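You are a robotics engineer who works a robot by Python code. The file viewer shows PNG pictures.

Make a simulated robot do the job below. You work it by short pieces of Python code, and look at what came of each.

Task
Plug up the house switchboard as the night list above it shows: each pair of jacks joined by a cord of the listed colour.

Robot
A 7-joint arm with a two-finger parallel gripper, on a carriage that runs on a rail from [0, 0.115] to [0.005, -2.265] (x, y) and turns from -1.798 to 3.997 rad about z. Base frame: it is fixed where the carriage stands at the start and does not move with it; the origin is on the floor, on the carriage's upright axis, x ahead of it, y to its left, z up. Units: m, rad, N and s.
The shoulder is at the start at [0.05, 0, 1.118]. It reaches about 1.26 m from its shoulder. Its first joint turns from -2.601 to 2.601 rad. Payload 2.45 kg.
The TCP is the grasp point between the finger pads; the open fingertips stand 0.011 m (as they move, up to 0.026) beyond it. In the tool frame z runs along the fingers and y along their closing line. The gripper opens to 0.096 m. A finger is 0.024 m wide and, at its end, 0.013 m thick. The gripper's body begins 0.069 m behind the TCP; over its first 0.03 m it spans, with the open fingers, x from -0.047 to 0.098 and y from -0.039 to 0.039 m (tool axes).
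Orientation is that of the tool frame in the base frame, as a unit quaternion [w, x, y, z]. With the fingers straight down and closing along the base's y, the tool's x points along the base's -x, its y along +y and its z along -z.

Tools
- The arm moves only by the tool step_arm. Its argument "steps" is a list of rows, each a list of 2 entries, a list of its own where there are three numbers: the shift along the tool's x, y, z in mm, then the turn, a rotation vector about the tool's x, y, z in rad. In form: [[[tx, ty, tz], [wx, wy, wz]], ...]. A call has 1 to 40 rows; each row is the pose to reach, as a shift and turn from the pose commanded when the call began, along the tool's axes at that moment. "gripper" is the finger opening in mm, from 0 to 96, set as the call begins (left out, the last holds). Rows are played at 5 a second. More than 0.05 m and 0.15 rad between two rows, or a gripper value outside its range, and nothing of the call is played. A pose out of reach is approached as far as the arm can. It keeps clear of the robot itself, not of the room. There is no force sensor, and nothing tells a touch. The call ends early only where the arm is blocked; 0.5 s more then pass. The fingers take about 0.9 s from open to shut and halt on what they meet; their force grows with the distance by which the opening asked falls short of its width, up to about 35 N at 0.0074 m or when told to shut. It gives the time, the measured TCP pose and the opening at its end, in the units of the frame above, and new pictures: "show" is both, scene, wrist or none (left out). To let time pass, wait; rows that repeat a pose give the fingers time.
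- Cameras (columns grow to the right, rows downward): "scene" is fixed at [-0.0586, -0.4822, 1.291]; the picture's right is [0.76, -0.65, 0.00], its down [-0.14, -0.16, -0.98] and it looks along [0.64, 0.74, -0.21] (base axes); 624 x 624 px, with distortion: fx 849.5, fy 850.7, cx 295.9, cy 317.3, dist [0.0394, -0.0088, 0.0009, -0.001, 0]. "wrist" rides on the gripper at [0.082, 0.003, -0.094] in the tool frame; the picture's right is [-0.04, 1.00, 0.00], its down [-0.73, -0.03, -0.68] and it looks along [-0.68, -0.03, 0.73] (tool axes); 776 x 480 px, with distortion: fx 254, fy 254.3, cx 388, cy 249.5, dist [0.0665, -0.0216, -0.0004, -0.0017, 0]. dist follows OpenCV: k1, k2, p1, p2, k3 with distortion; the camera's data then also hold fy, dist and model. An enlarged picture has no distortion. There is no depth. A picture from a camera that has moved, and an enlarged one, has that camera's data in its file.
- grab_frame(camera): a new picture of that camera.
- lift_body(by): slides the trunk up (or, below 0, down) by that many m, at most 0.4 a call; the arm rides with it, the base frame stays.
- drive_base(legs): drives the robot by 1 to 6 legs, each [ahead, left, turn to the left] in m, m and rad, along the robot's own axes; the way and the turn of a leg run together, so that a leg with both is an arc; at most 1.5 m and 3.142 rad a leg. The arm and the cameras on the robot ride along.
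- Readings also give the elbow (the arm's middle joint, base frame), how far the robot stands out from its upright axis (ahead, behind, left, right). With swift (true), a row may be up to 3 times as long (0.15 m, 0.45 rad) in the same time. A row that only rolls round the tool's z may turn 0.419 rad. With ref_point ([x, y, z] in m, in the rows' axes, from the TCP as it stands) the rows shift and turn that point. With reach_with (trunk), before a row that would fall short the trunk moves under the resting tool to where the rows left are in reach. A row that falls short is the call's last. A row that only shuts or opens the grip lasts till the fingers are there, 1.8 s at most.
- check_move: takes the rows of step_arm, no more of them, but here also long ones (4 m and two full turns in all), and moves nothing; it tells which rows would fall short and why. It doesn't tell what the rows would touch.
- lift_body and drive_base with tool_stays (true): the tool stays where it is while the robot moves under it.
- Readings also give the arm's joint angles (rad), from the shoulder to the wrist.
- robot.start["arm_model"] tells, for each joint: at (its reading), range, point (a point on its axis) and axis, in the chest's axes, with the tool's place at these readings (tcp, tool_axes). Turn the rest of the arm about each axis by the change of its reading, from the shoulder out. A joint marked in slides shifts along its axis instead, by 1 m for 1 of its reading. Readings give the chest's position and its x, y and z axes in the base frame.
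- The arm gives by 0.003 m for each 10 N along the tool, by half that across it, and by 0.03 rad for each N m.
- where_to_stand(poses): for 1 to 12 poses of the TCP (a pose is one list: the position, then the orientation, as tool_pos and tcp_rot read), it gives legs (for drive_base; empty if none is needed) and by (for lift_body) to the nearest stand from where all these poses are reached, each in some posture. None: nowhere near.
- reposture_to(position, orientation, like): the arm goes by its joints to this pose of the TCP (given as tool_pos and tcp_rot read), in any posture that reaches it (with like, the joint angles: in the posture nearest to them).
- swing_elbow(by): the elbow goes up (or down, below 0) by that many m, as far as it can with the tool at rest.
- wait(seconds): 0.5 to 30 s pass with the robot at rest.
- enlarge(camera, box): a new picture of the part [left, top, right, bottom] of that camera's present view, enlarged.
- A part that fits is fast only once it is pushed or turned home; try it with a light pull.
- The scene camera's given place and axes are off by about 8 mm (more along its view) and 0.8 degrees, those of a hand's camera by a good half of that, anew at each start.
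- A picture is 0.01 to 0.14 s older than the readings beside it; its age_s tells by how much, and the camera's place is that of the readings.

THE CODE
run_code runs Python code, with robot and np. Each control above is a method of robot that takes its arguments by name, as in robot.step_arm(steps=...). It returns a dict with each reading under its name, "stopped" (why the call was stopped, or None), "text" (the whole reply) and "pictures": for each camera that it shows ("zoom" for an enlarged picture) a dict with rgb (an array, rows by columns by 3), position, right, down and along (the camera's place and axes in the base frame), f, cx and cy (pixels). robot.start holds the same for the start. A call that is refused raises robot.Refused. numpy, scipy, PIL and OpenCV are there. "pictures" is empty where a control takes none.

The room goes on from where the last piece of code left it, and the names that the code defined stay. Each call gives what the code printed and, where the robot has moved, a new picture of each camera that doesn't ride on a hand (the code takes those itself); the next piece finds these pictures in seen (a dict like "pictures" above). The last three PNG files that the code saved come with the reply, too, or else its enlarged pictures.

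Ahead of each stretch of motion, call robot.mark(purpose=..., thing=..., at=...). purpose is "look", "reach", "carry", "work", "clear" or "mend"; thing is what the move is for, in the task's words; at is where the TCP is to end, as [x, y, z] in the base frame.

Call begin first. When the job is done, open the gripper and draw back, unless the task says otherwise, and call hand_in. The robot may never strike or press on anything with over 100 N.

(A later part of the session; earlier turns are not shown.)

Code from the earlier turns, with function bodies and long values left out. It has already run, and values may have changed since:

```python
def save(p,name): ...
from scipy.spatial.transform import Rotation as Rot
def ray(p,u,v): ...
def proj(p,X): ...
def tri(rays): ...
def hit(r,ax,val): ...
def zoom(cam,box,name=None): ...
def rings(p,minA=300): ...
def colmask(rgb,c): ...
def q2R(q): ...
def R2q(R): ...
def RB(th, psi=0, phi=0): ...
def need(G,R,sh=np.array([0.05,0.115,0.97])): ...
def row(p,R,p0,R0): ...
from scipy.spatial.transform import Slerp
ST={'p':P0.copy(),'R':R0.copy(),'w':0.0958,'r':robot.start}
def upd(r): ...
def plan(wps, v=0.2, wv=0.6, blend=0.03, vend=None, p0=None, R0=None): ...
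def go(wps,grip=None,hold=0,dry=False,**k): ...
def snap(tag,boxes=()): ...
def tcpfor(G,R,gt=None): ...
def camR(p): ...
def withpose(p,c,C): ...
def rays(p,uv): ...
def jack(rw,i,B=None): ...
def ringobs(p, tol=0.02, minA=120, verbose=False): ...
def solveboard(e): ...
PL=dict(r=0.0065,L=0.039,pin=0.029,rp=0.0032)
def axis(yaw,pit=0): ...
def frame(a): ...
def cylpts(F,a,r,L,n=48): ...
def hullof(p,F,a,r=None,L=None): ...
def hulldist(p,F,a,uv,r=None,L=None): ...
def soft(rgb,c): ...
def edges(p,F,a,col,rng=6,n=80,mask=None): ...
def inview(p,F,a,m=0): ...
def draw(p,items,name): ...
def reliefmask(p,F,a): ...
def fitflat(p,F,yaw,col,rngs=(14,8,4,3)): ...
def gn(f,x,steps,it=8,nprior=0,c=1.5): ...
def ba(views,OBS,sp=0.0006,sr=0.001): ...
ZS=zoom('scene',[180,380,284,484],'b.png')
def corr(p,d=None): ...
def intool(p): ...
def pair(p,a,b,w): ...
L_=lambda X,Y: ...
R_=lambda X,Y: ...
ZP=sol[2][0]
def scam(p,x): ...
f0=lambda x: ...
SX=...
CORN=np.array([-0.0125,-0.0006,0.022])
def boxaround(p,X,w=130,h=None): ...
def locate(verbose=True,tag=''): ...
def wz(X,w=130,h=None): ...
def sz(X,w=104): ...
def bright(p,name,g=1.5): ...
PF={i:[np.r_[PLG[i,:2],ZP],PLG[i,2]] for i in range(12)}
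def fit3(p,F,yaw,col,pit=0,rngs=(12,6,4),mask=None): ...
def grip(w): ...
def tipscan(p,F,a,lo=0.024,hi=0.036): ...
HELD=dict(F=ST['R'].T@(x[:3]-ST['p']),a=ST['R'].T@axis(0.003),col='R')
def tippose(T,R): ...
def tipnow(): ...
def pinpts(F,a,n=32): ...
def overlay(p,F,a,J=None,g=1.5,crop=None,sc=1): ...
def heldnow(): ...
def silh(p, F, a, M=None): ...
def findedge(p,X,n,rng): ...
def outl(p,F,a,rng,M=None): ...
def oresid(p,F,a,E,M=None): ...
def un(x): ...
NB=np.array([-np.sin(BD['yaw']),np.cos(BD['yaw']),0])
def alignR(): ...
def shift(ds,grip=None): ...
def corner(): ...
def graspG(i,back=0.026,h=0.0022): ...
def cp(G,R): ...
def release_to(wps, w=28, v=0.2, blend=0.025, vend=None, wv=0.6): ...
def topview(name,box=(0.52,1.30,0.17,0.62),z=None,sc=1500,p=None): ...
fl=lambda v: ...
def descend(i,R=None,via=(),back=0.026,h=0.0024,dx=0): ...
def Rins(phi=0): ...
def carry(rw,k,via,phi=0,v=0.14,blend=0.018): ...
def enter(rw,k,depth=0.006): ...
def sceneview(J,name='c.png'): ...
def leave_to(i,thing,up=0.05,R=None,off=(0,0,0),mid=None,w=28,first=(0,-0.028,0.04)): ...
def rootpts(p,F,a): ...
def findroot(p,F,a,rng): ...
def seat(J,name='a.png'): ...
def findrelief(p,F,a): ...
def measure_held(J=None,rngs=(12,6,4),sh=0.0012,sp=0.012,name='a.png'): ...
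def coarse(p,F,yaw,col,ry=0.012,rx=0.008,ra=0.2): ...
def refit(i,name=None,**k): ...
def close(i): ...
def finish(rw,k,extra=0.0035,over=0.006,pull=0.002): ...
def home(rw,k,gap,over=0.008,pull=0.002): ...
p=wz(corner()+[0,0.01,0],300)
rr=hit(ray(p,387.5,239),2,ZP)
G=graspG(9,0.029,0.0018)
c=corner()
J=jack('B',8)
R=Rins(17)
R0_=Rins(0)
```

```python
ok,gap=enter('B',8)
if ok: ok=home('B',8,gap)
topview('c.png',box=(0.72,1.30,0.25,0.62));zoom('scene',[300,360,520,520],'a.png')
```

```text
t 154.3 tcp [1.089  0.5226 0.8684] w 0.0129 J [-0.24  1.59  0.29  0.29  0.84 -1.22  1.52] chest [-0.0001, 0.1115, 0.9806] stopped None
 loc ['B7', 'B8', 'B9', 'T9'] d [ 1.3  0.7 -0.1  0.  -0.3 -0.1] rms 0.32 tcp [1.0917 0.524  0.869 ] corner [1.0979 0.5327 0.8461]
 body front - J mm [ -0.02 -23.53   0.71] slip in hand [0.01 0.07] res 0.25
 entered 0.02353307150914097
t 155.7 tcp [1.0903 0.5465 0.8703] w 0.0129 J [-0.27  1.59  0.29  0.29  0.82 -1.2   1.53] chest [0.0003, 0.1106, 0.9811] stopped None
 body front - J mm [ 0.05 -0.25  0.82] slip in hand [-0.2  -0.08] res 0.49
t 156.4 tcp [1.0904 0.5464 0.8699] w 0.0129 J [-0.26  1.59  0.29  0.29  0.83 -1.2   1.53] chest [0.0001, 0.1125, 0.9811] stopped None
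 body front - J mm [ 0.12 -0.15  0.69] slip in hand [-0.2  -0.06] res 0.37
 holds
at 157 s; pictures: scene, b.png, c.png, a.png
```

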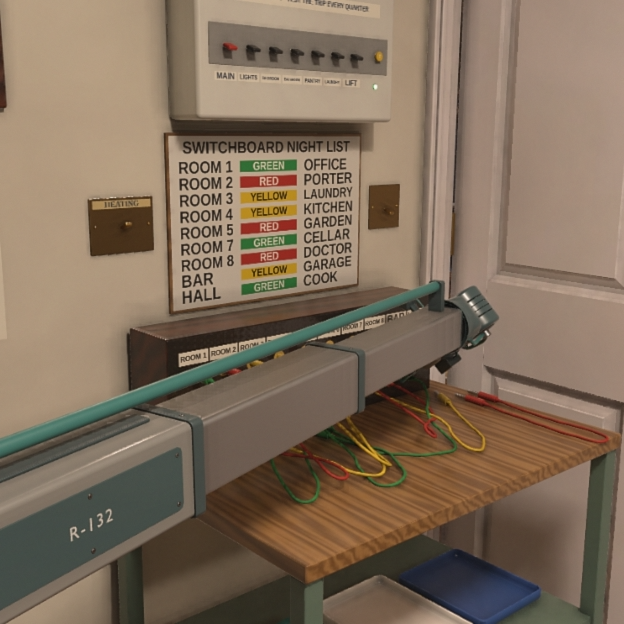

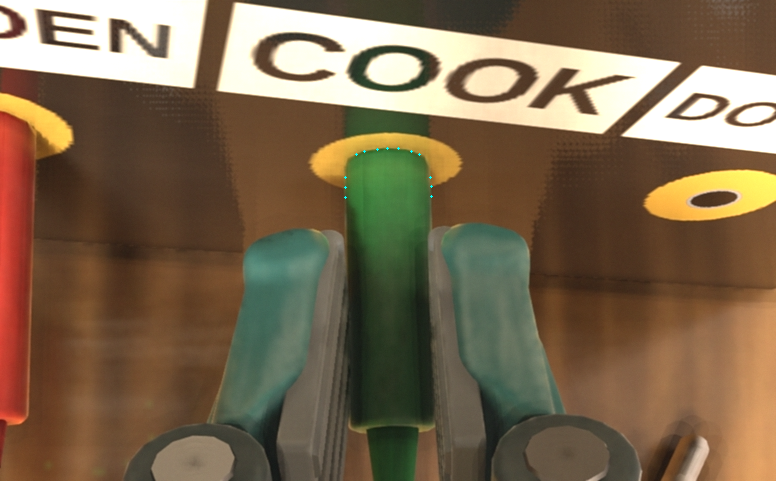

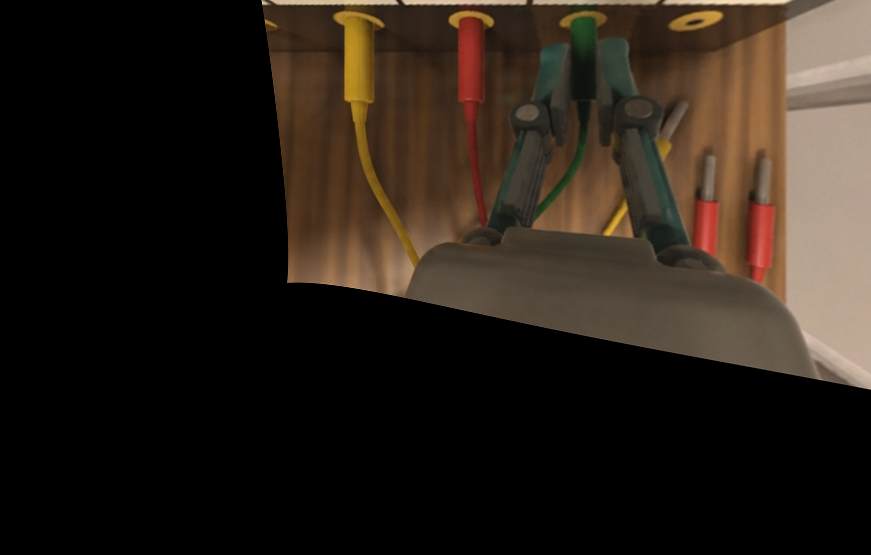

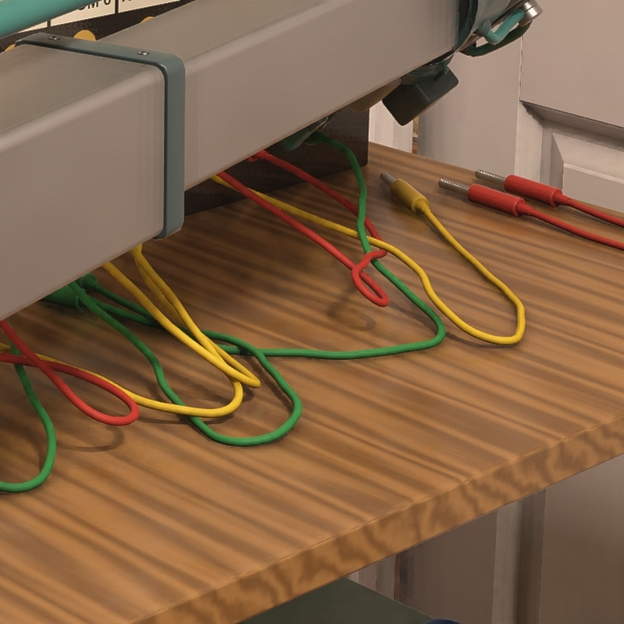

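```python
PF[15]=[np.array([1.160,0.524,ZP]),np.radians(33)]
R=RB(50,33);G=graspG(15)
leave_to(15,'green cord plug in COOK',up=0.05,R=R,first=(-0.004,-0.032,0.028),mid=[cp([G[0]-0.008,G[1]+0.002,0.874],RB(50,28,4))],off=(0,0,0),w=28)
topview('b.png',box=(0.92,1.30,0.25,0.62));o=refit(15,'c.png')
```

```text
t 159.8 tcp [1.1402 0.4939 0.8753] w 0.0287 J [-0.24  1.6   0.29  0.29  0.68 -1.02  2.19] chest [0.0001, 0.1125, 0.9811] stopped None
 loc ['B7', 'B8', 'B9', 'T8'] d [ 3.4  0.5 -0.3 -0.4 -0.5 -0.9] rms 0.25 tcp [1.1437 0.4938 0.876 ] corner [1.1478 0.5015 0.8522]
 plug 15 [1.1602 0.5257 0.8077] yaw 29.5 score 27.0 n 73 res 1.05 moved [0.2 1.7 0. ]
at 160 s; pictures: scene, a.png, b.png, c.png
```

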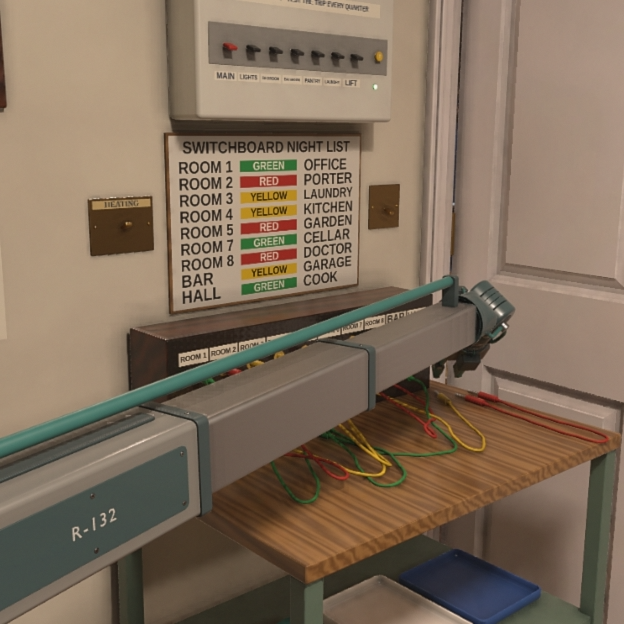

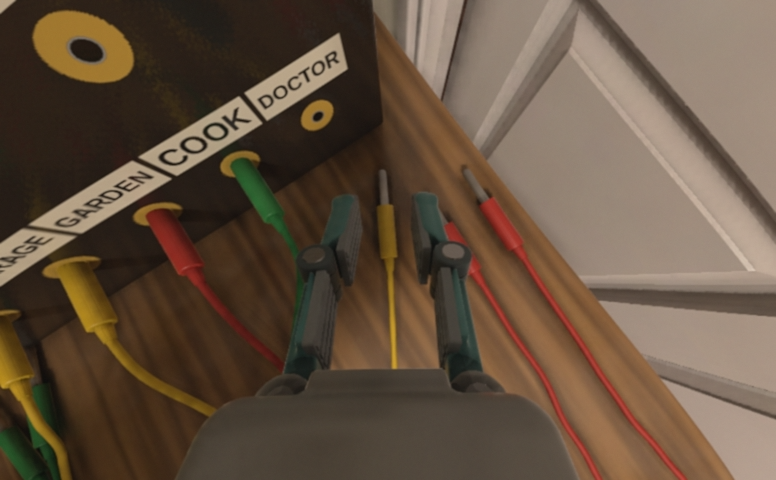

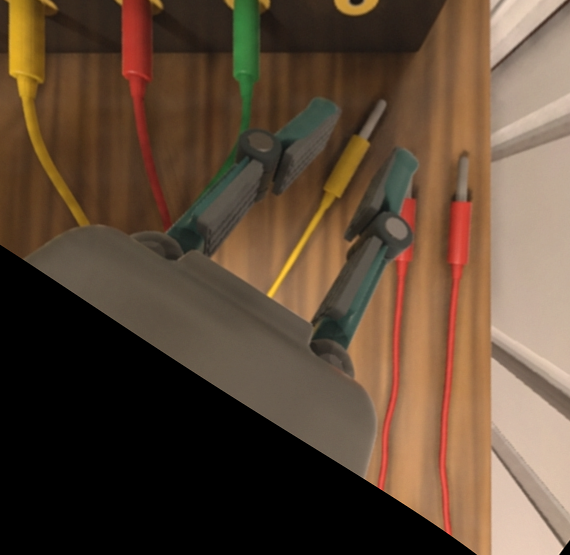

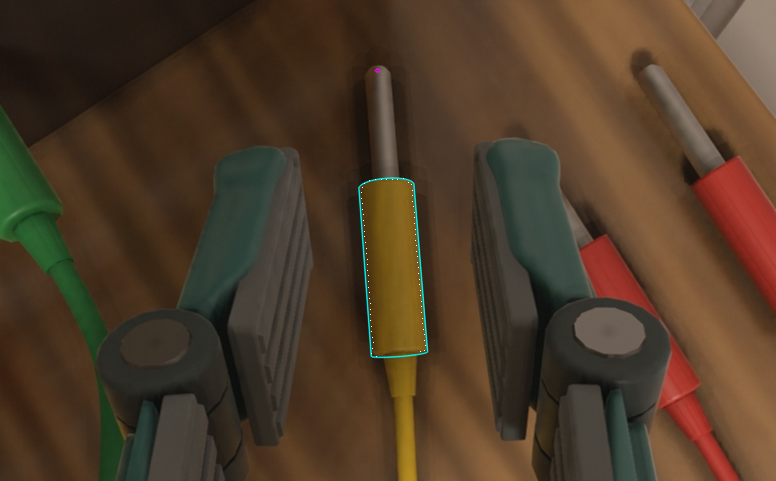

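```python
descend(15,R=RB(50,30),h=0.0012,via=[(0,0,0.016)]);close(15);bright(wz(corner(),300),'c.png',1.2)
assert 0.012<ST['w']<0.0135
t0=tipnow();J=jack('T',8);R=Rins(19);Rm=Slerp([0,1],Rot.from_matrix([ST['R'],R]))(0.25).as_matrix()
print(robot.check_move(steps=[row(*tippose(J+NB*(PL['pin']+0.012),R),ST['p'],ST['R'])])['text'])
carry('T',8,[tippose(t0+[-0.014,-0.002,0.075],Rm),tippose(J-NB*0.028+[0.004,0,0],R)],phi=19,blend=0.018,v=0.14)
```

```text
t 161.0 tcp [1.1388 0.495  0.8266] w 0.0287 J [-0.23  1.56  0.29  0.29  0.72 -1.    2.1 ] chest [0.0001, 0.1125, 0.9811] stopped None
  err mm [-4.6643 -0.1201  0.4612] rot [-0.0011 -0.0026 -0.0017] rows 4
 loc ['B7', 'B8', 'B9'] d [ 2.4  0.1 -1.4 -0.3 -1.2 -0.2] rms 0.26 tcp [1.1428 0.4948 0.8271] corner [1.1468 0.5028 0.8035]
 corner-want [-0.6 -0.3  1. ]
t 161.7 tcp [1.1387 0.495  0.8264] w 0.0127 J [-0.23  1.56  0.29  0.29  0.72 -1.    2.1 ] chest [0.0001, 0.1125, 0.9811] stopped None
 F in hand [ 8.2 -0.6 39.2] [0.6397 0.     0.7686]
every row is in reach
t 164.1 tcp [1.089  0.5121 0.9452] w 0.0127 J [-0.23  1.66  0.28  0.28  0.83 -1.25  1.54] chest [0.0001, 0.1126, 0.9811] stopped None
  err mm [-1.8489  0.5105 -1.5063] rot [-0.0055  0.0057  0.0004] rows 10
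 loc ['B4', 'B6', 'B7', 'B8', 'B9', 'T6', 'T7', 'T8', 'T9'] d [ 0.8  1.  -0.6 -0.5  0.2 -0.7] rms 0.36 tcp [1.0897 0.5128 0.9463] corner [1.0967 0.5217 0.9237]
 held d [-0.1  0.2 -0.3 -1.8  0.8] {'tip': (5, 0.1), 'pin': (16, 0.3), 'front': (7, 0.1), 'side': (6, 0.7)} relief 3 root 0.35 0.1 F [ 8.1 -0.8 39.5] a [ 0.6403 -0.0018  0.7681]
 tip-J mm [-1.53 -8.61 -0.96] axis [-0.0053  1.     -0.0035]
at 164 s; pictures: scene, c.png, a.png
```

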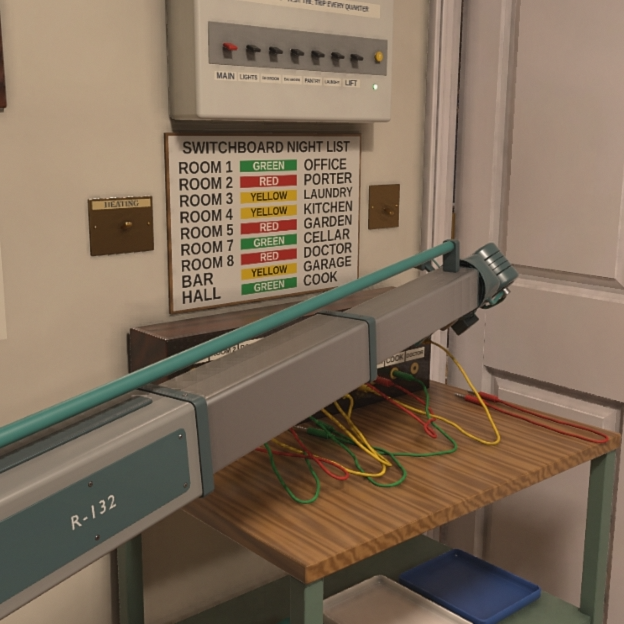

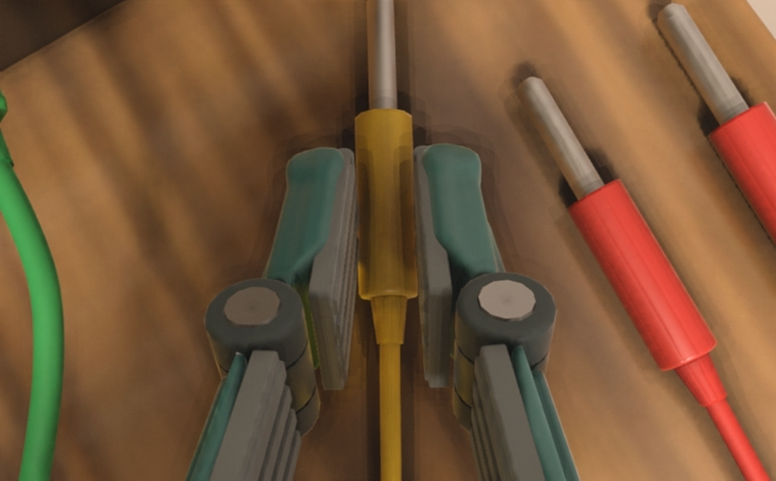

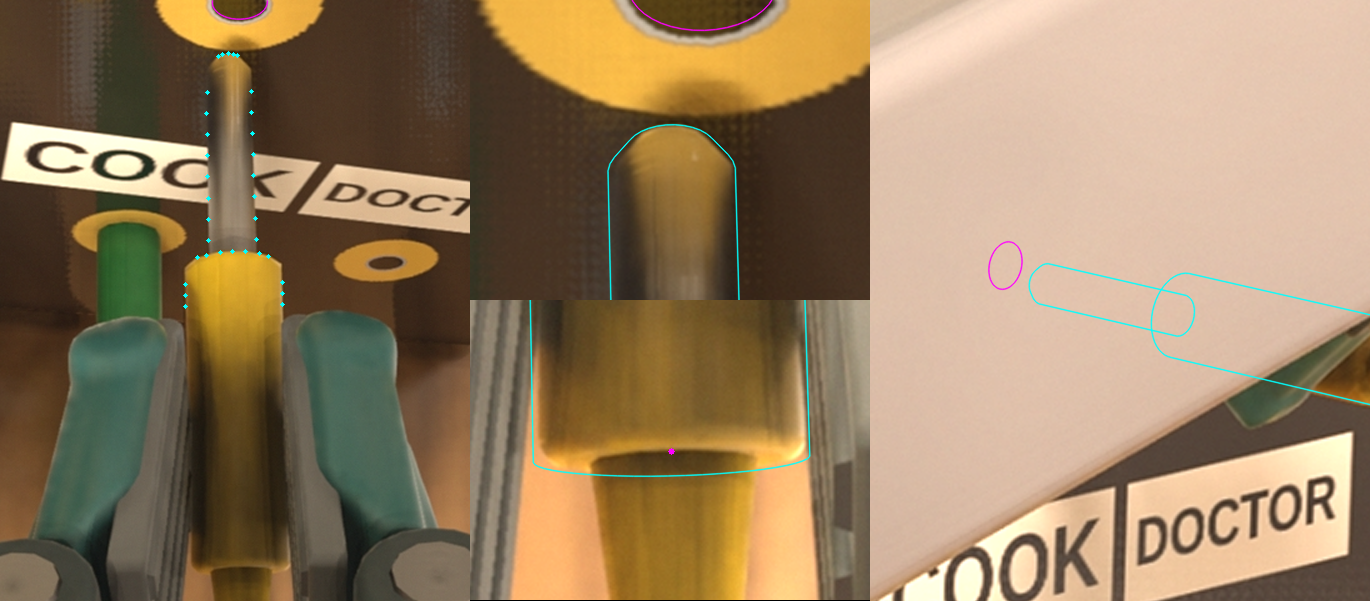

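```python
ok,gap=enter('T',8)
if ok: ok=home('T',8,gap)
topview('c.png',box=(0.92,1.30,0.25,0.62))
for i in(16,17):
    try: refit(i,ry=0.005,rx=0.005,ra=0.08)
    except Exception as ex: print(ex)
def reach(G,R): return 'every row is in reach' in robot.check_move(steps=[row(*cp(G,R),ST['p'],ST['R'])])['text']
for i in(16,17):
    for th in(50,55,60,64):
        lo,hi=0,75
        for _ in range(7):
            m=(lo+hi)/2
            if reach(graspG(i,0.026,0.0012),RB(th,m)): hi=m
            else: lo=m
        print(i,th,round(hi,1))
```

```text
t 165.4 tcp [1.0881 0.5259 0.9458] w 0.0127 J [-0.24  1.66  0.28  0.28  0.83 -1.23  1.56] chest [0.0001, 0.1125, 0.9811] stopped None
 loc ['B7', 'B8', 'T6', 'T7', 'T8', 'T9'] d [ 1.1  1.2 -1.2 -0.1 -2.   0.7] rms 0.38 tcp [1.0906 0.5263 0.9474] corner [1.0978 0.5352 0.9248]
 body front - J mm [ -0.09 -24.14   0.47] slip in hand [-0.02  0.06] res 0.84
 entered 0.02414338649216867
t 166.8 tcp [1.0888 0.5498 0.9476] w 0.0127 J [-0.27  1.67  0.29  0.29  0.81 -1.22  1.58] chest [0.0005, 0.1114, 0.9796] stopped None
 body front - J mm [-0.1  -0.03  0.66] slip in hand [-0.02 -0.04] res 0.79
t 167.5 tcp [1.0888 0.5497 0.9472] w 0.0127 J [-0.27  1.66  0.29  0.29  0.82 -1.22  1.57] chest [-0.0002, 0.1117, 0.9816] stopped None
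 body front - J mm [-0.1  -0.02  0.59] slip in hand [-0.01  0.01] res 0.63
 holds
'NoneType' object is not subscriptable
 plug 17 [1.2256 0.4842 0.8077] yaw 3.9 score 17.3 n 43 res 0.43 moved [1.3 0.2 0. ]
16 50 35.2
16 55 31.1
16 60 28.7
16 64 27.0
17 50 58.0
17 55 48.6
17 60 43.4
17 64 41.0
at 168 s; pictures: scene, b.png, c.png
```

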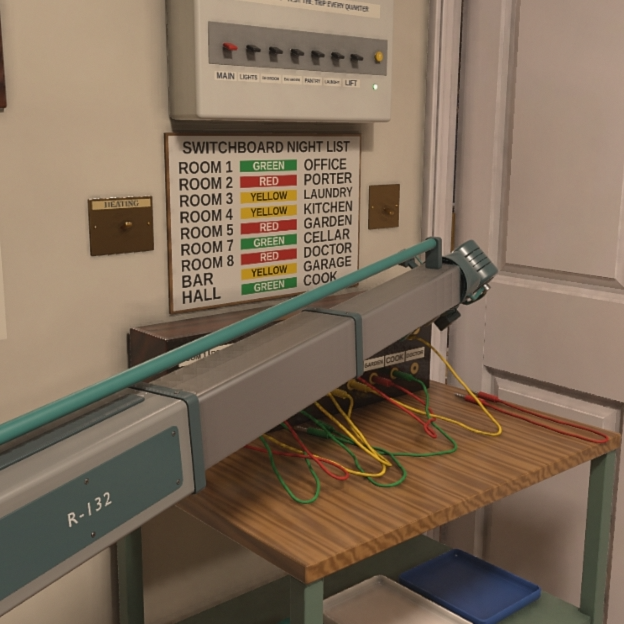

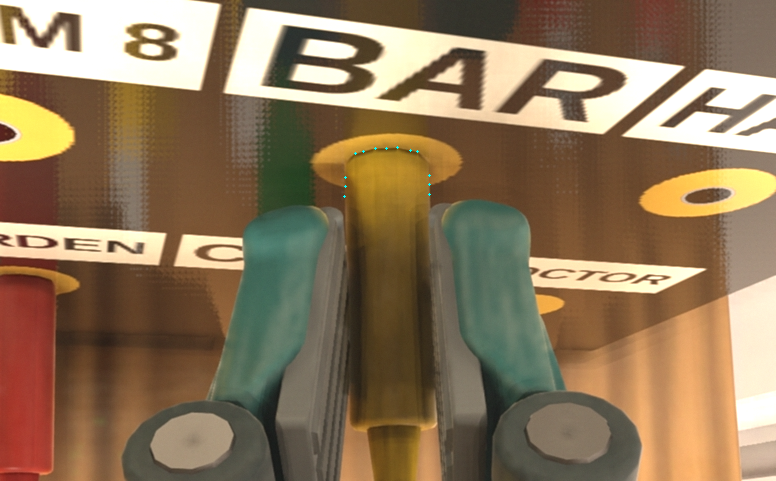

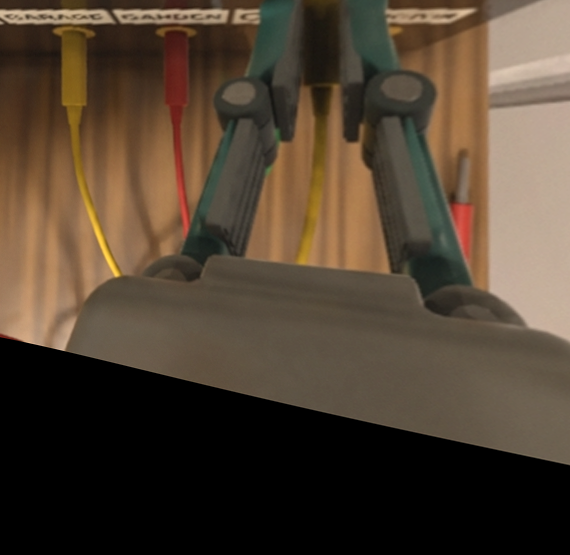

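```python
q=scam(ZS,SX);pt=np.array([0.6259,0.4689,0.8802]);Rt=Rot.from_rotvec([0.0015,0.0023,-0.0019]).as_matrix()@RB(50)
for nm,uv in dict(boxlow=(728,510),boxfront=(668,385),boxmid=(832,405),body=(570,412)).items():
    o,d=ray(q,uv[0]/1.5,uv[1]/1.5);o=Rt.T@(o-pt);d=Rt.T@d
    print(nm,[np.round((o+d*(c-o[1])/d[1])*1000) for c in(-0.03,-0.015,0,0.015)])
def fingerpts(w):
    P=[]
    for k in(-1,1):
        for z in np.linspace(0.0235,-0.02,45):
            t=0.013+0.005*(0.0235-z)/0.0435
            for y in np.linspace(0,t,6):
                for x in([-0.0125] if z<0.0234 else np.linspace(-0.0125,0.0125,20)): P.append((x,k*(w/2+y)-0.0006,z,k))
    return np.array(P)
def clear(G,R,w,i):
    P=fingerpts(w);X=tcpfor(G,R,CORN)+P[:,:3]@R.T;F,yaw=PF[i];a=axis(yaw);s=(X-F)@a;rad=np.linalg.norm(X-F-s[:,None]*a,axis=1)
    def cyl(s0,s1,r):
        da=np.maximum(s0-s,s-s1);dr=rad-r;return np.where((da>0)&(dr>0),np.hypot(da,dr),np.maximum(da,dr))
    d=np.minimum.reduce([cyl(-0.040,0,0.0065),cyl(0,0.029,0.0032),cyl(-0.051,-0.04,0.0034)])
    return [round(float(d[P[:,3]==k].min()*1000),1) for k in(-1,1)]
for th,ps in((56,49),(58,47),(60,45.5)):
    R=RB(th,ps)
    for w,lat in((0.034,0.0025),(0.034,0.004),(0.036,0.005)):
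        G=graspG(17,0.022,0.002)+lat*R[:,1];print(th,ps,w,lat,'p17',clear(G,R,w,17),'p16',clear(G,R,w,16),reach(G+[0.002,0,0],R))
```

```text
boxlow [array([ -54.,  -30., -106.]), array([-48., -15., -85.]), array([-43.,   0., -65.]), array([-37.,  15., -44.])]
boxfront [array([ -33.,  -30., -105.]), array([-27., -15., -84.]), array([-21.,   0., -63.]), array([-15.,  15., -43.])]
boxmid [array([ -52.,  -30., -138.]), array([ -46.,  -15., -119.]), array([-41.,   0., -99.]), array([-35.,  15., -79.])]
body [array([-26., -30., -80.]), array([-20., -15., -58.]), array([-13.,   0., -37.]), array([ -7.,  15., -16.])]
56 49 0.034 0.0025 p17 [-0.4, 2.2] p16 [1.5, 30.5] False
56 49 0.034 0.004 p17 [-1.3, 3.6] p16 [2.2, 31.7] False
56 49 0.036 0.005 p17 [-1.3, 4.5] p16 [2.2, 33.2] False
58 47 0.034 0.0025 p17 [0.4, 2.5] p16 [0.7, 30.8] False
58 47 0.034 0.004 p17 [-0.6, 3.6] p16 [1.4, 32.0] False
58 47 0.036 0.005 p17 [-0.6, 4.6] p16 [1.4, 33.6] False
60 45.5 0.034 0.0025 p17 [0.9, 2.7] p16 [0.0, 30.9] True
60 45.5 0.034 0.004 p17 [-0.1, 3.5] p16 [0.7, 32.1] False
60 45.5 0.036 0.005 p17 [-0.1, 4.5] p16 [0.7, 33.8] False
at 168 s; pictures: scene
```

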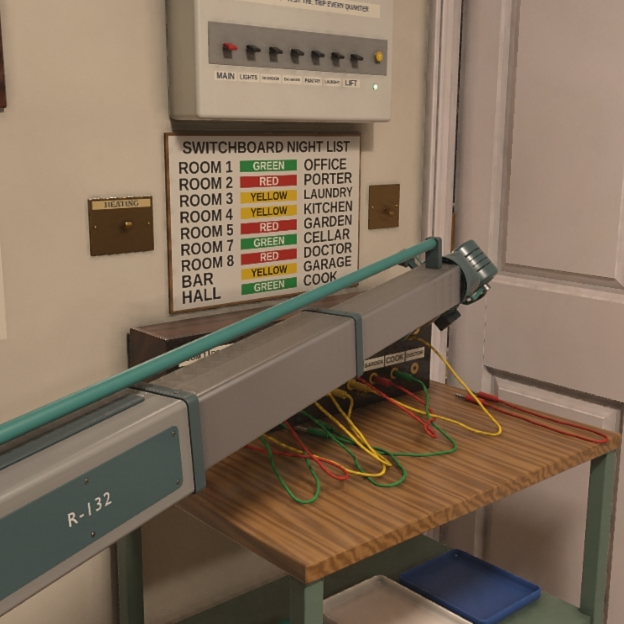

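```python
R=RB(61,46)
for h in(0.003,0.0045,0.0055):
    for w,lat in((0.034,0.002),(0.034,0.001)):
        G=graspG(17,0.023,h)+lat*R[:,1];print(h,w,lat,'p17',clear(G,R,w,17),'p16',clear(G,R,w,16),reach(G+[0.002,0,0],R))
c=corner();G=graspG(17,0.023,0.0045)+0.002*R[:,1];Gp=G+[-0.012,0.012,0.05]
robot.mark(purpose='clear',thing='yellow cord plug in BAR',at=fl(cp(Gp,R)[0]))
release_to([cp(c+[-0.008,-0.03,0.035],ST['R']),cp([1.165,0.50,0.955],RB(56,36,6)),cp([1.203,0.478,0.90],R),cp(Gp,R)],w=34)
locate();save(ST['full'],'a.png');topview('b.png',box=(0.92,1.30,0.25,0.62))
o=refit(17,'c.png',ry=0.006,rx=0.006,ra=0.1)
```

```text
0.003 0.034 0.002 p17 [1.6, 2.8] p16 [0.4, 30.6] True
0.003 0.034 0.001 p17 [2.3, 1.8] p16 [-0.1, 29.7] True
0.0045 0.034 0.002 p17 [2.2, 3.1] p16 [1.6, 31.3] True
0.0045 0.034 0.001 p17 [2.9, 2.1] p16 [1.1, 30.5] True
0.0055 0.034 0.002 p17 [2.5, 3.3] p16 [2.4, 31.8] True
0.0055 0.034 0.001 p17 [3.2, 2.4] p16 [1.9, 31.0] True
t 171.2 tcp [1.2033 0.46   0.8765] w 0.0336 J [-0.21  1.57  0.29  0.29  0.76 -0.74  2.23] chest [-0.0002, 0.1116, 0.9816] stopped None
 loc ['B8', 'B9', 'T9'] d [ 2.4 -0.5  0.2 -0.4 -0.5 -0.7] rms 0.22 tcp [1.2063 0.4603 0.8786] corner [1.2154 0.4699 0.857 ]
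 plug 17 [1.2258 0.4848 0.8077] yaw 3.4 score 26.9 n 68 res 0.96 moved [0.2 0.6 0. ]
at 171 s; pictures: scene, a.png, b.png, c.png
```

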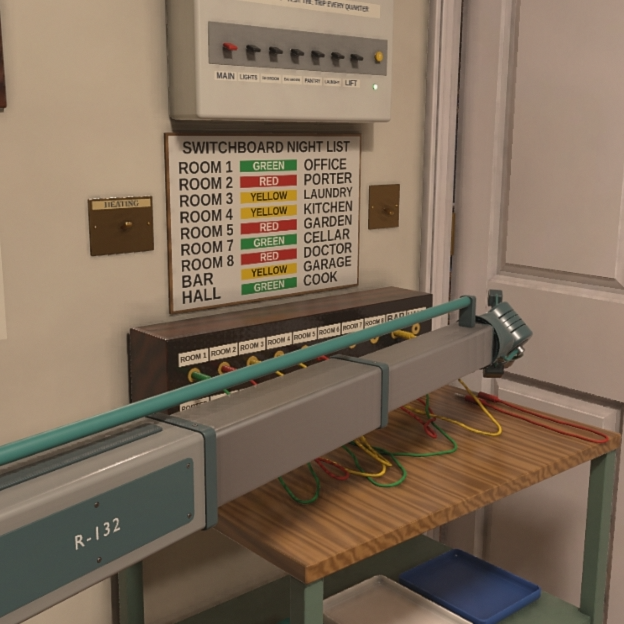

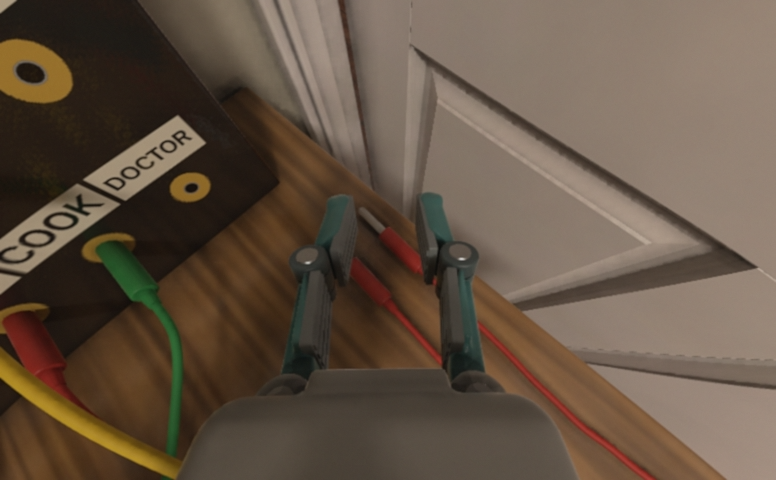

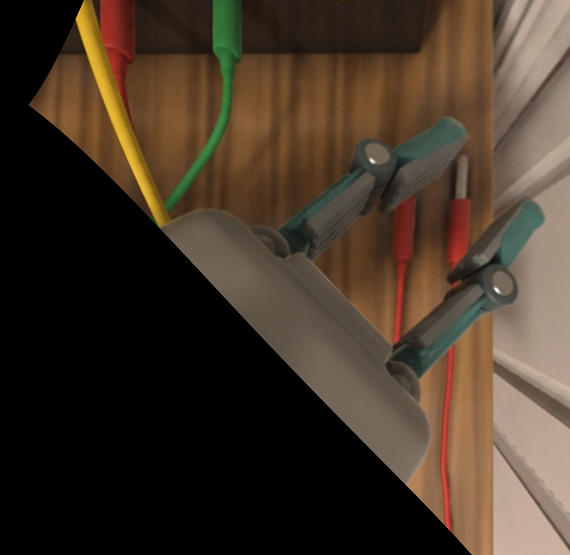

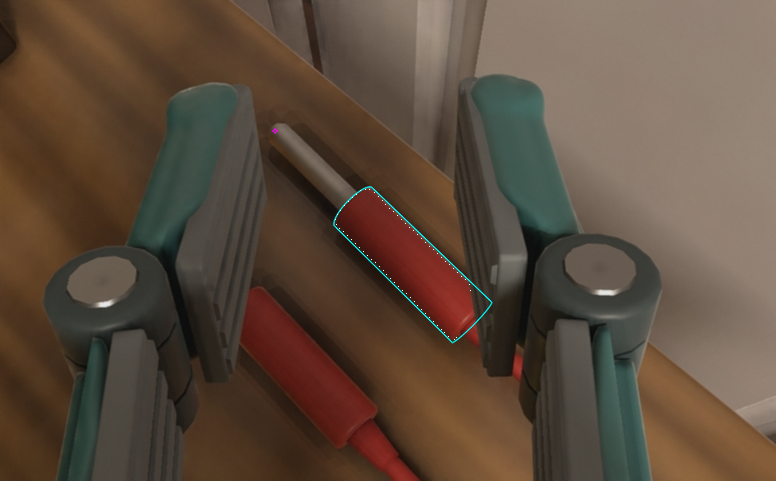

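```python
PF[17]=[np.array([1.2262,0.4848,ZP]),np.radians(4.3)]
PF[16]=[np.array([1.1902,0.4866,ZP]),np.radians(4.2)]
R=RB(61,46);G=graspG(17,0.023,0.0045)+0.0018*R[:,1]
robot.mark(purpose='reach',thing='red cord plug',at=fl(cp(G,R)[0]))
go([cp(G+[-0.002,0.002,0.03],R),cp(G+[0,0,0.012],R)],v=0.07,vend=0.1,blend=0.008,hold=1)
locate();print((corner()-G)*1000)
p=wz(corner(),240);draw(p,[(PF[i][0],axis(PF[i][1]),None) for i in (16,17)],'c.png');save(ST['full'],'a.png')
```

```text
t 172.5 tcp [1.2138 0.4511 0.8361] w 0.0336 J [-0.2   1.53  0.3   0.3   0.8  -0.72  2.18] chest [-0.0003, 0.1116, 0.9816] stopped None
  err mm [-2.8607  0.1183 -3.2205] rot [ 0.0023  0.0003 -0.0006] rows 5
 loc ['B9'] d [ 1.6  0.4  0.2  0.2 -0.4 -0.7] rms 0.16 tcp [1.2169 0.4501 0.8372] corner [1.226  0.4597 0.8156]
[ 0.2387 -0.8542  9.8912]
at 173 s; pictures: scene, c.png, a.png
```

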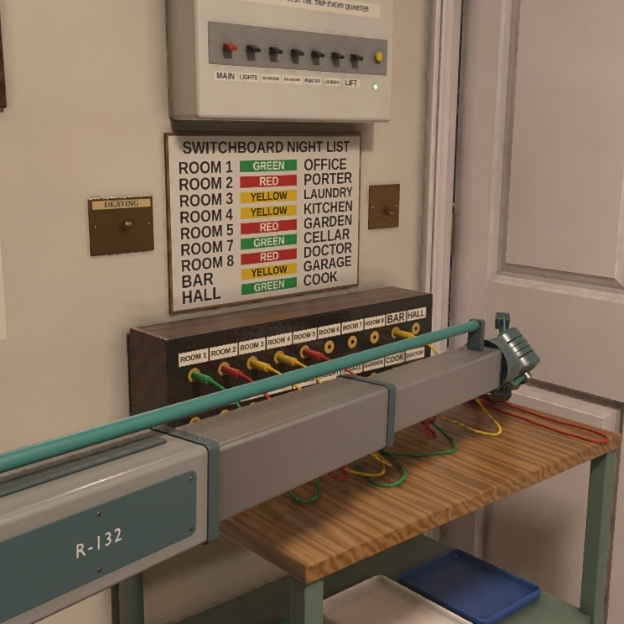

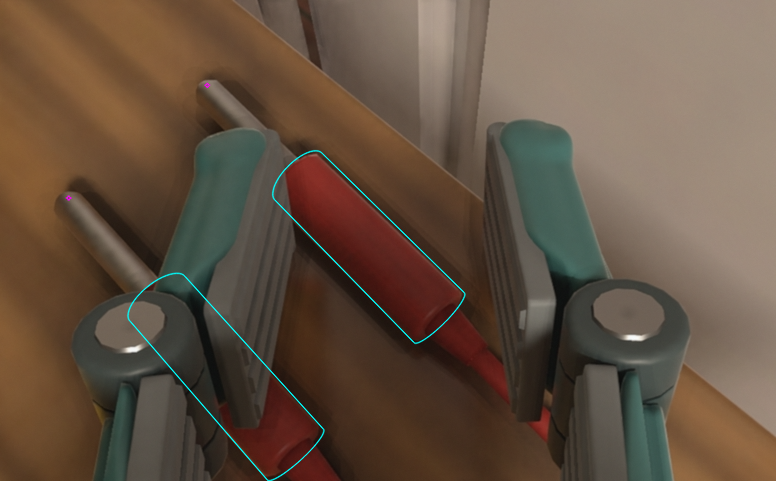

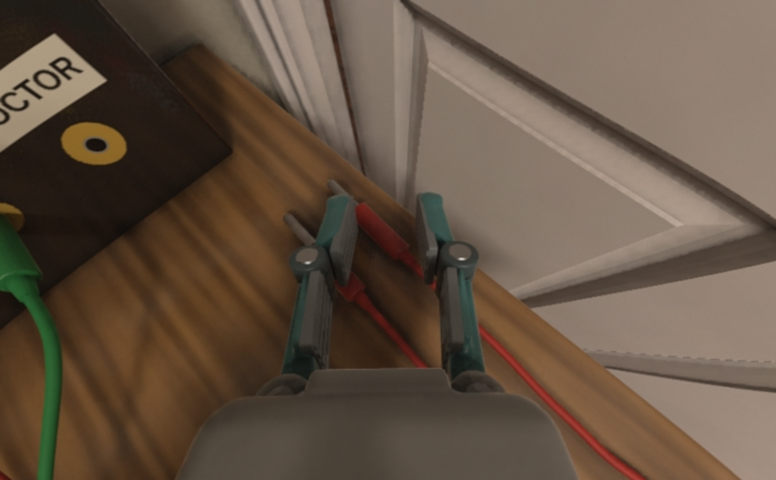

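```python
d=G-corner();shift([d*0.5,d,d]);locate();print((corner()-G)*1000)
p=wz(corner(),240);draw(p,[(PF[i][0],axis(PF[i][1]),None) for i in (16,17)],'c.png')
```

```text
t 173.3 tcp [1.212  0.4517 0.8247] w 0.0336 J [-0.2   1.52  0.29  0.29  0.81 -0.71  2.17] chest [-0.0002, 0.1116, 0.9816] stopped None
 loc ['B9'] d [ 2.1  0.6  0.2  0.2 -0.4 -0.8] rms 0.19 tcp [1.2162 0.4519 0.8262] corner [1.2252 0.4616 0.8046]
[-0.5035  0.9864 -1.1302]
at 173 s; pictures: scene, c.png
```

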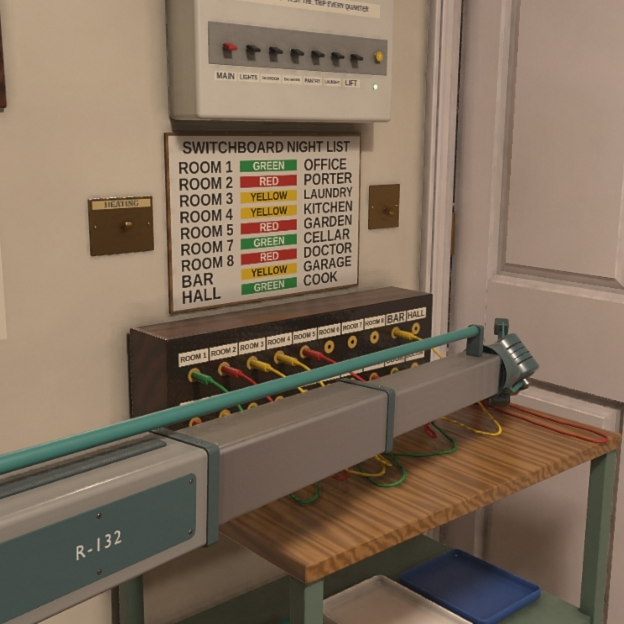

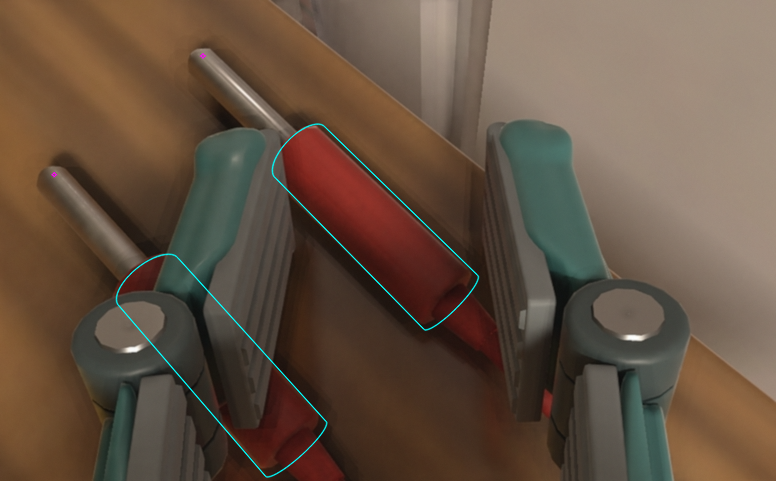

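```python
shift([[0,0,-0.0005],[0,0,-0.0012],[0,0,-0.0012]],grip=18);locate()
bright(wz(corner(),260),'c.png',1.2)
```

```text
t 174.5 tcp [1.2124 0.452  0.8251] w 0.0185 J [-0.2   1.52  0.3   0.3   0.81 -0.71  2.17] chest [-0.0004, 0.1116, 0.9816] stopped None
 loc ['B9'] d [ 2.2  0.4 -0.1  0.  -0.5 -0.9] rms 0.19 tcp [1.2166 0.4521 0.8262] corner [1.2257 0.4617 0.8046]
at 175 s; pictures: scene, c.png
```

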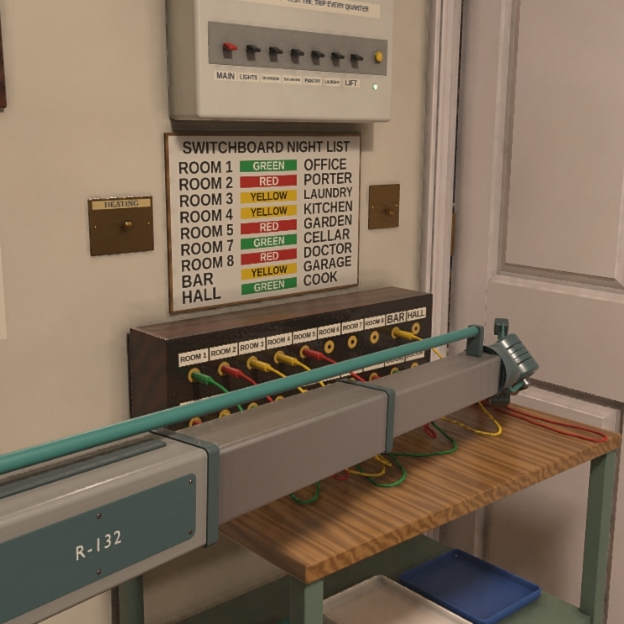

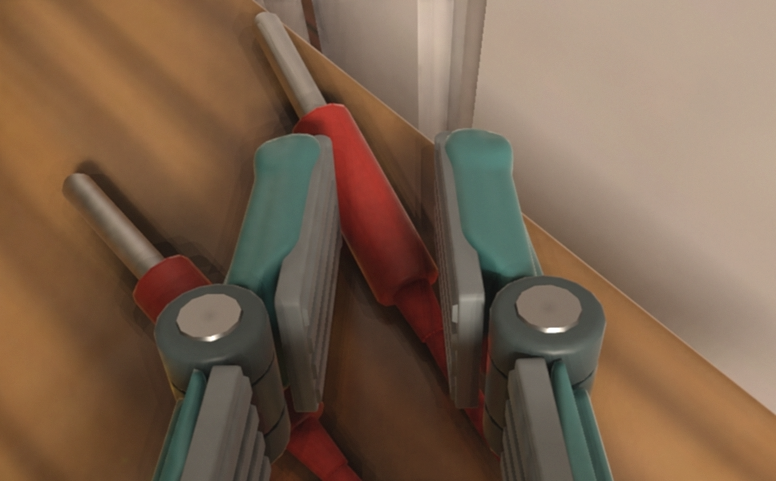

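```python
shift([[0,0,-0.0008]]*3,grip=0);locate()
bright(wz(corner()+0.008*ST['R'][:,2],260),'c.png',1.2)
```

```text
t 175.7 tcp [1.2129 0.4514 0.826 ] w 0.0132 J [-0.2   1.52  0.3   0.3   0.82 -0.71  2.16] chest [-0.0004, 0.1116, 0.9816] stopped None
 loc ['B9'] d [ 3.2 -0.  -1.2 -0.5 -0.8 -1.2] rms 0.26 tcp [1.2165 0.4521 0.8255] corner [1.2256 0.4618 0.804 ]
at 176 s; pictures: scene, c.png
```

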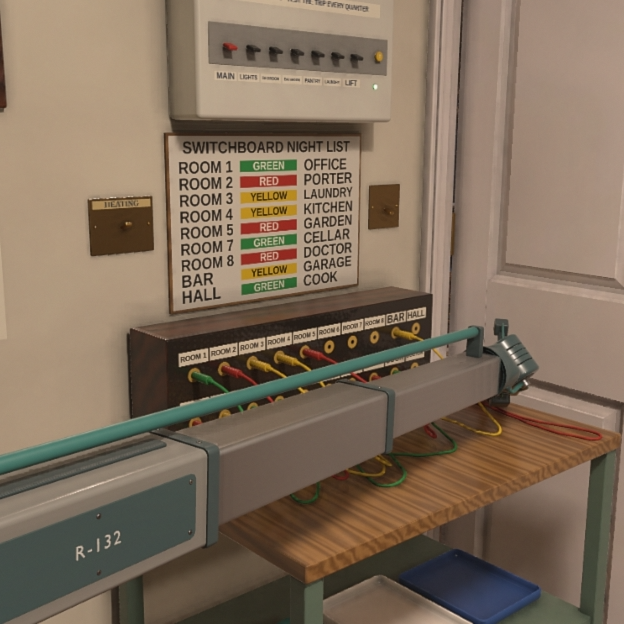

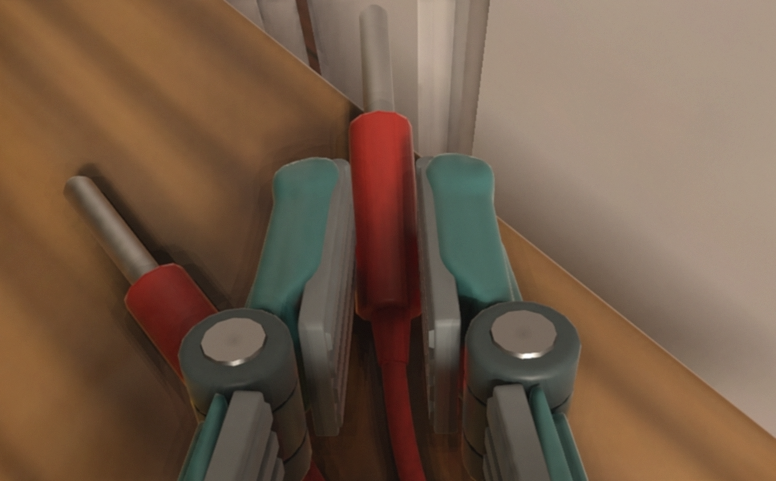

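```python
p=wz(corner()+0.008*ST['R'][:,2],260)
t=hit(ray(p,373,6),2,ZP+0.0023);f_=hit(ray(p,380,111),2,ZP+0.0059);rt=hit(ray(p,391,305),2,ZP+0.0036)
print(t,f_,rt,np.linalg.norm((t-f_)[:2]),np.linalg.norm((f_-rt)[:2]));yaw=np.arctan2(*(t-rt)[:2]);print(np.degrees(yaw))
F=f_.copy();F[2]=ZP;print('back',(F-corner())@axis(yaw))
HELD.update(F=ST['R'].T@(F-ST['p']),a=ST['R'].T@axis(yaw),col='R');H0={k:np.copy(v) if k!='col' else v for k,v in HELD.items()}
measure_held(None,rngs=(8,5,4),sh=0.001,sp=0.01)
```

```text
[1.265  0.5029 0.81  ] [1.2455 0.4822 0.8136] [1.218  0.4536 0.8113] 0.028435142228315217 0.0396668401661613
43.625578095534564
back 0.028439187073666227
 held d [-0.5  0.5 -0.7  0.8 -2.6] {'tip': (3, 0.1), 'pin': (16, 0.3), 'front': (7, 0.6), 'side': (6, 1.2)} relief 3 root 0.1 0.1 F [ 4.  -1.9 46. ] a [ 0.4775 -0.0394  0.8778]
at 176 s; pictures: a.png
```

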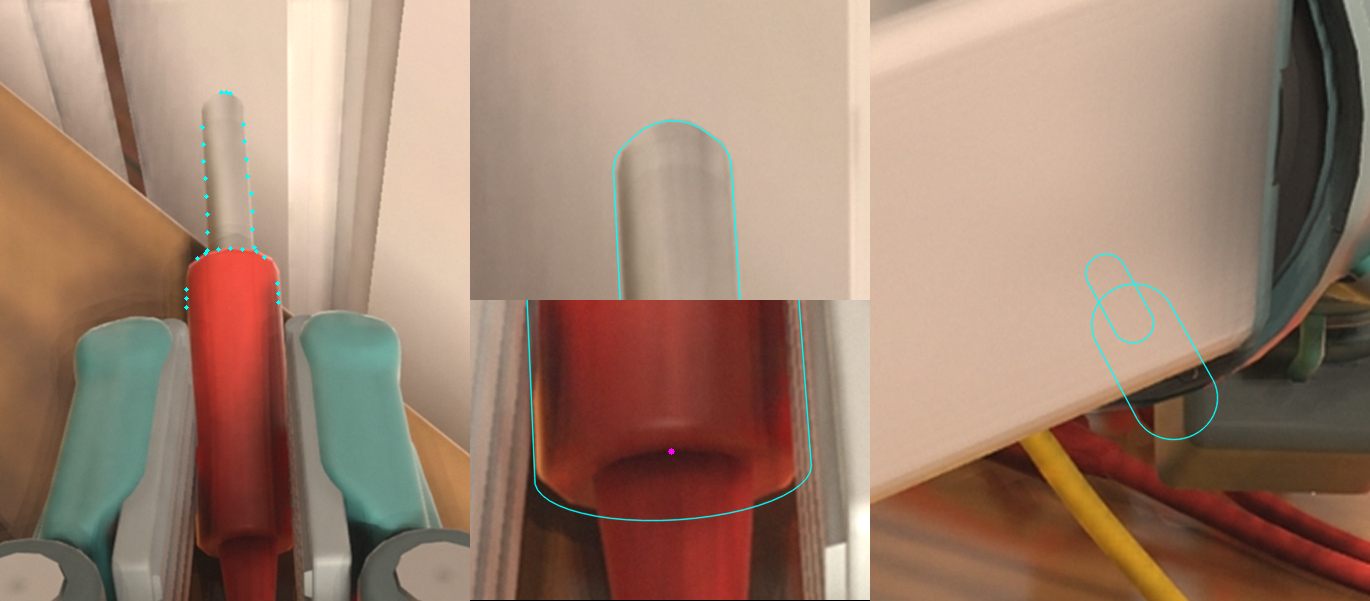

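```python
t0=tipnow();J=jack('T',7);R=Rins(0);sl=Slerp([0,1],Rot.from_matrix([ST['R'],R]));Rm=lambda u:sl(u).as_matrix()
carry('T',7,[tippose(t0+[-0.012,0.002,0.05],ST['R']),tippose([1.17,0.52,0.962],Rm(0.35)),tippose([1.046,0.54,0.965],R),tippose(J-NB*0.028,R)],blend=0.018,v=0.14)
topview('b.png',box=(0.82,1.30,0.25,0.62))
```

```text
t 179.1 tcp [1.0375 0.5043 0.9464] w 0.0127 J [-0.2   1.64  0.27  0.27  1.05 -1.4   1.76] chest [-0.0002, 0.1117, 0.9816] stopped None
  err mm [-2.9974 -0.2523 -0.7688] rot [-0.002   0.0069 -0.0038] rows 15
 loc ['B3', 'B4', 'B8', 'B9', 'T4', 'T5', 'T6', 'T7', 'T9'] d [ 1.2 -1.4  0.7  0.  -1.3  0.1] rms 0.35 tcp [1.0389 0.5052 0.9482] corner [1.0387 0.5185 0.9267]
 held d [ 0.1 -0.1  0.1 14.3 -0.6] {'tip': (4, 0.3), 'pin': (13, 0.2), 'front': (7, 0.6), 'side': (6, 0.1)} relief 3 root 0.15 -0.0 F [ 4.  -1.4 45.9] a [ 0.4772 -0.0252  0.8784]
 tip-J mm [-0.72 -9.51  1.07] axis [ 0.0149  0.9999 -0.0014]
at 179 s; pictures: scene, a.png, b.png
```

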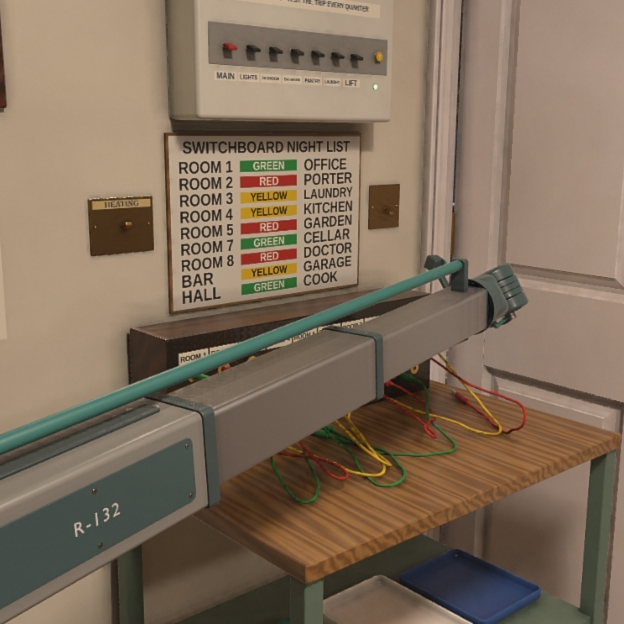

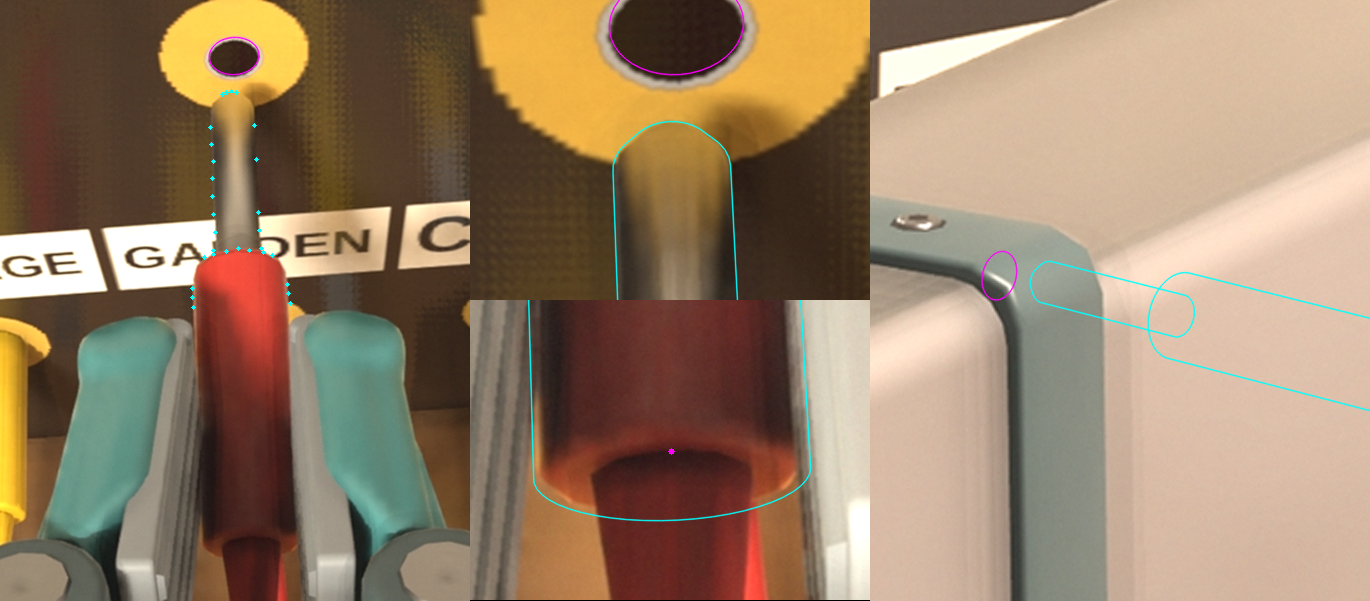

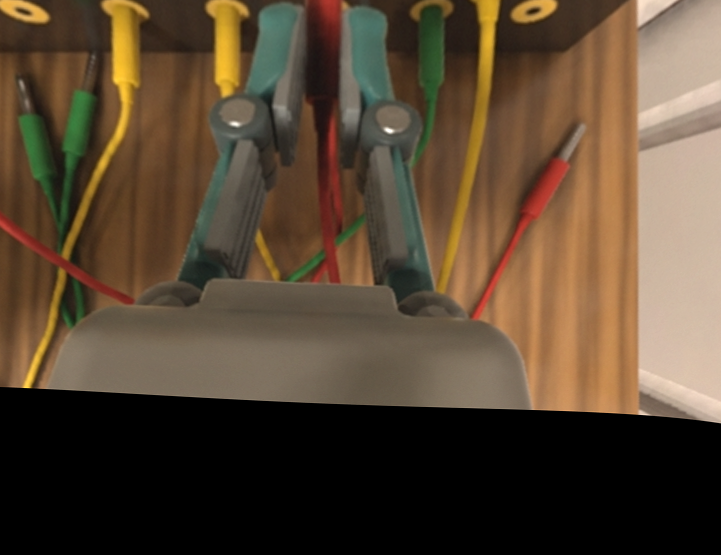

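```python
ok,gap=enter('T',7)
if ok: ok=home('T',7,gap)
topview('c.png',box=(0.82,1.30,0.25,0.62));save(ST['full'],'a.png')
```

```text
t 180.3 tcp [1.0391 0.5205 0.947 ] w 0.0127 J [-0.22  1.64  0.28  0.28  1.05 -1.4   1.75] chest [-0.0002, 0.1117, 0.9816] stopped None
 loc ['B3', 'B4', 'B8', 'B9', 'T4', 'T5', 'T6', 'T7', 'T9'] d [ 0.9  1.1  0.1 -0.1 -1.1 -0.5] rms 0.43 tcp [1.0409 0.5208 0.9472] corner [1.0405 0.5341 0.9257]
 body front - J mm [  0.21 -22.92   0.11] slip in hand [0.1  0.07] res 0.48
 entered 0.02291706354157303
t 181.6 tcp [1.0396 0.5422 0.9467] w 0.0127 J [-0.24  1.64  0.28  0.28  1.03 -1.39  1.77] chest [-0.0012, 0.1118, 0.9806] stopped None
 body front - J mm [ 0.19 -0.06  0.3 ] slip in hand [0.15 0.01] res 0.51
t 182.4 tcp [1.0395 0.5421 0.9463] w 0.0127 J [-0.24  1.64  0.28  0.28  1.04 -1.38  1.77] chest [-0.0007, 0.1122, 0.9814] stopped None
 body front - J mm [ 0.15 -0.07  0.25] slip in hand [0.17 0.01] res 0.54
 holds
at 182 s; pictures: scene, b.png, c.png, a.png
```

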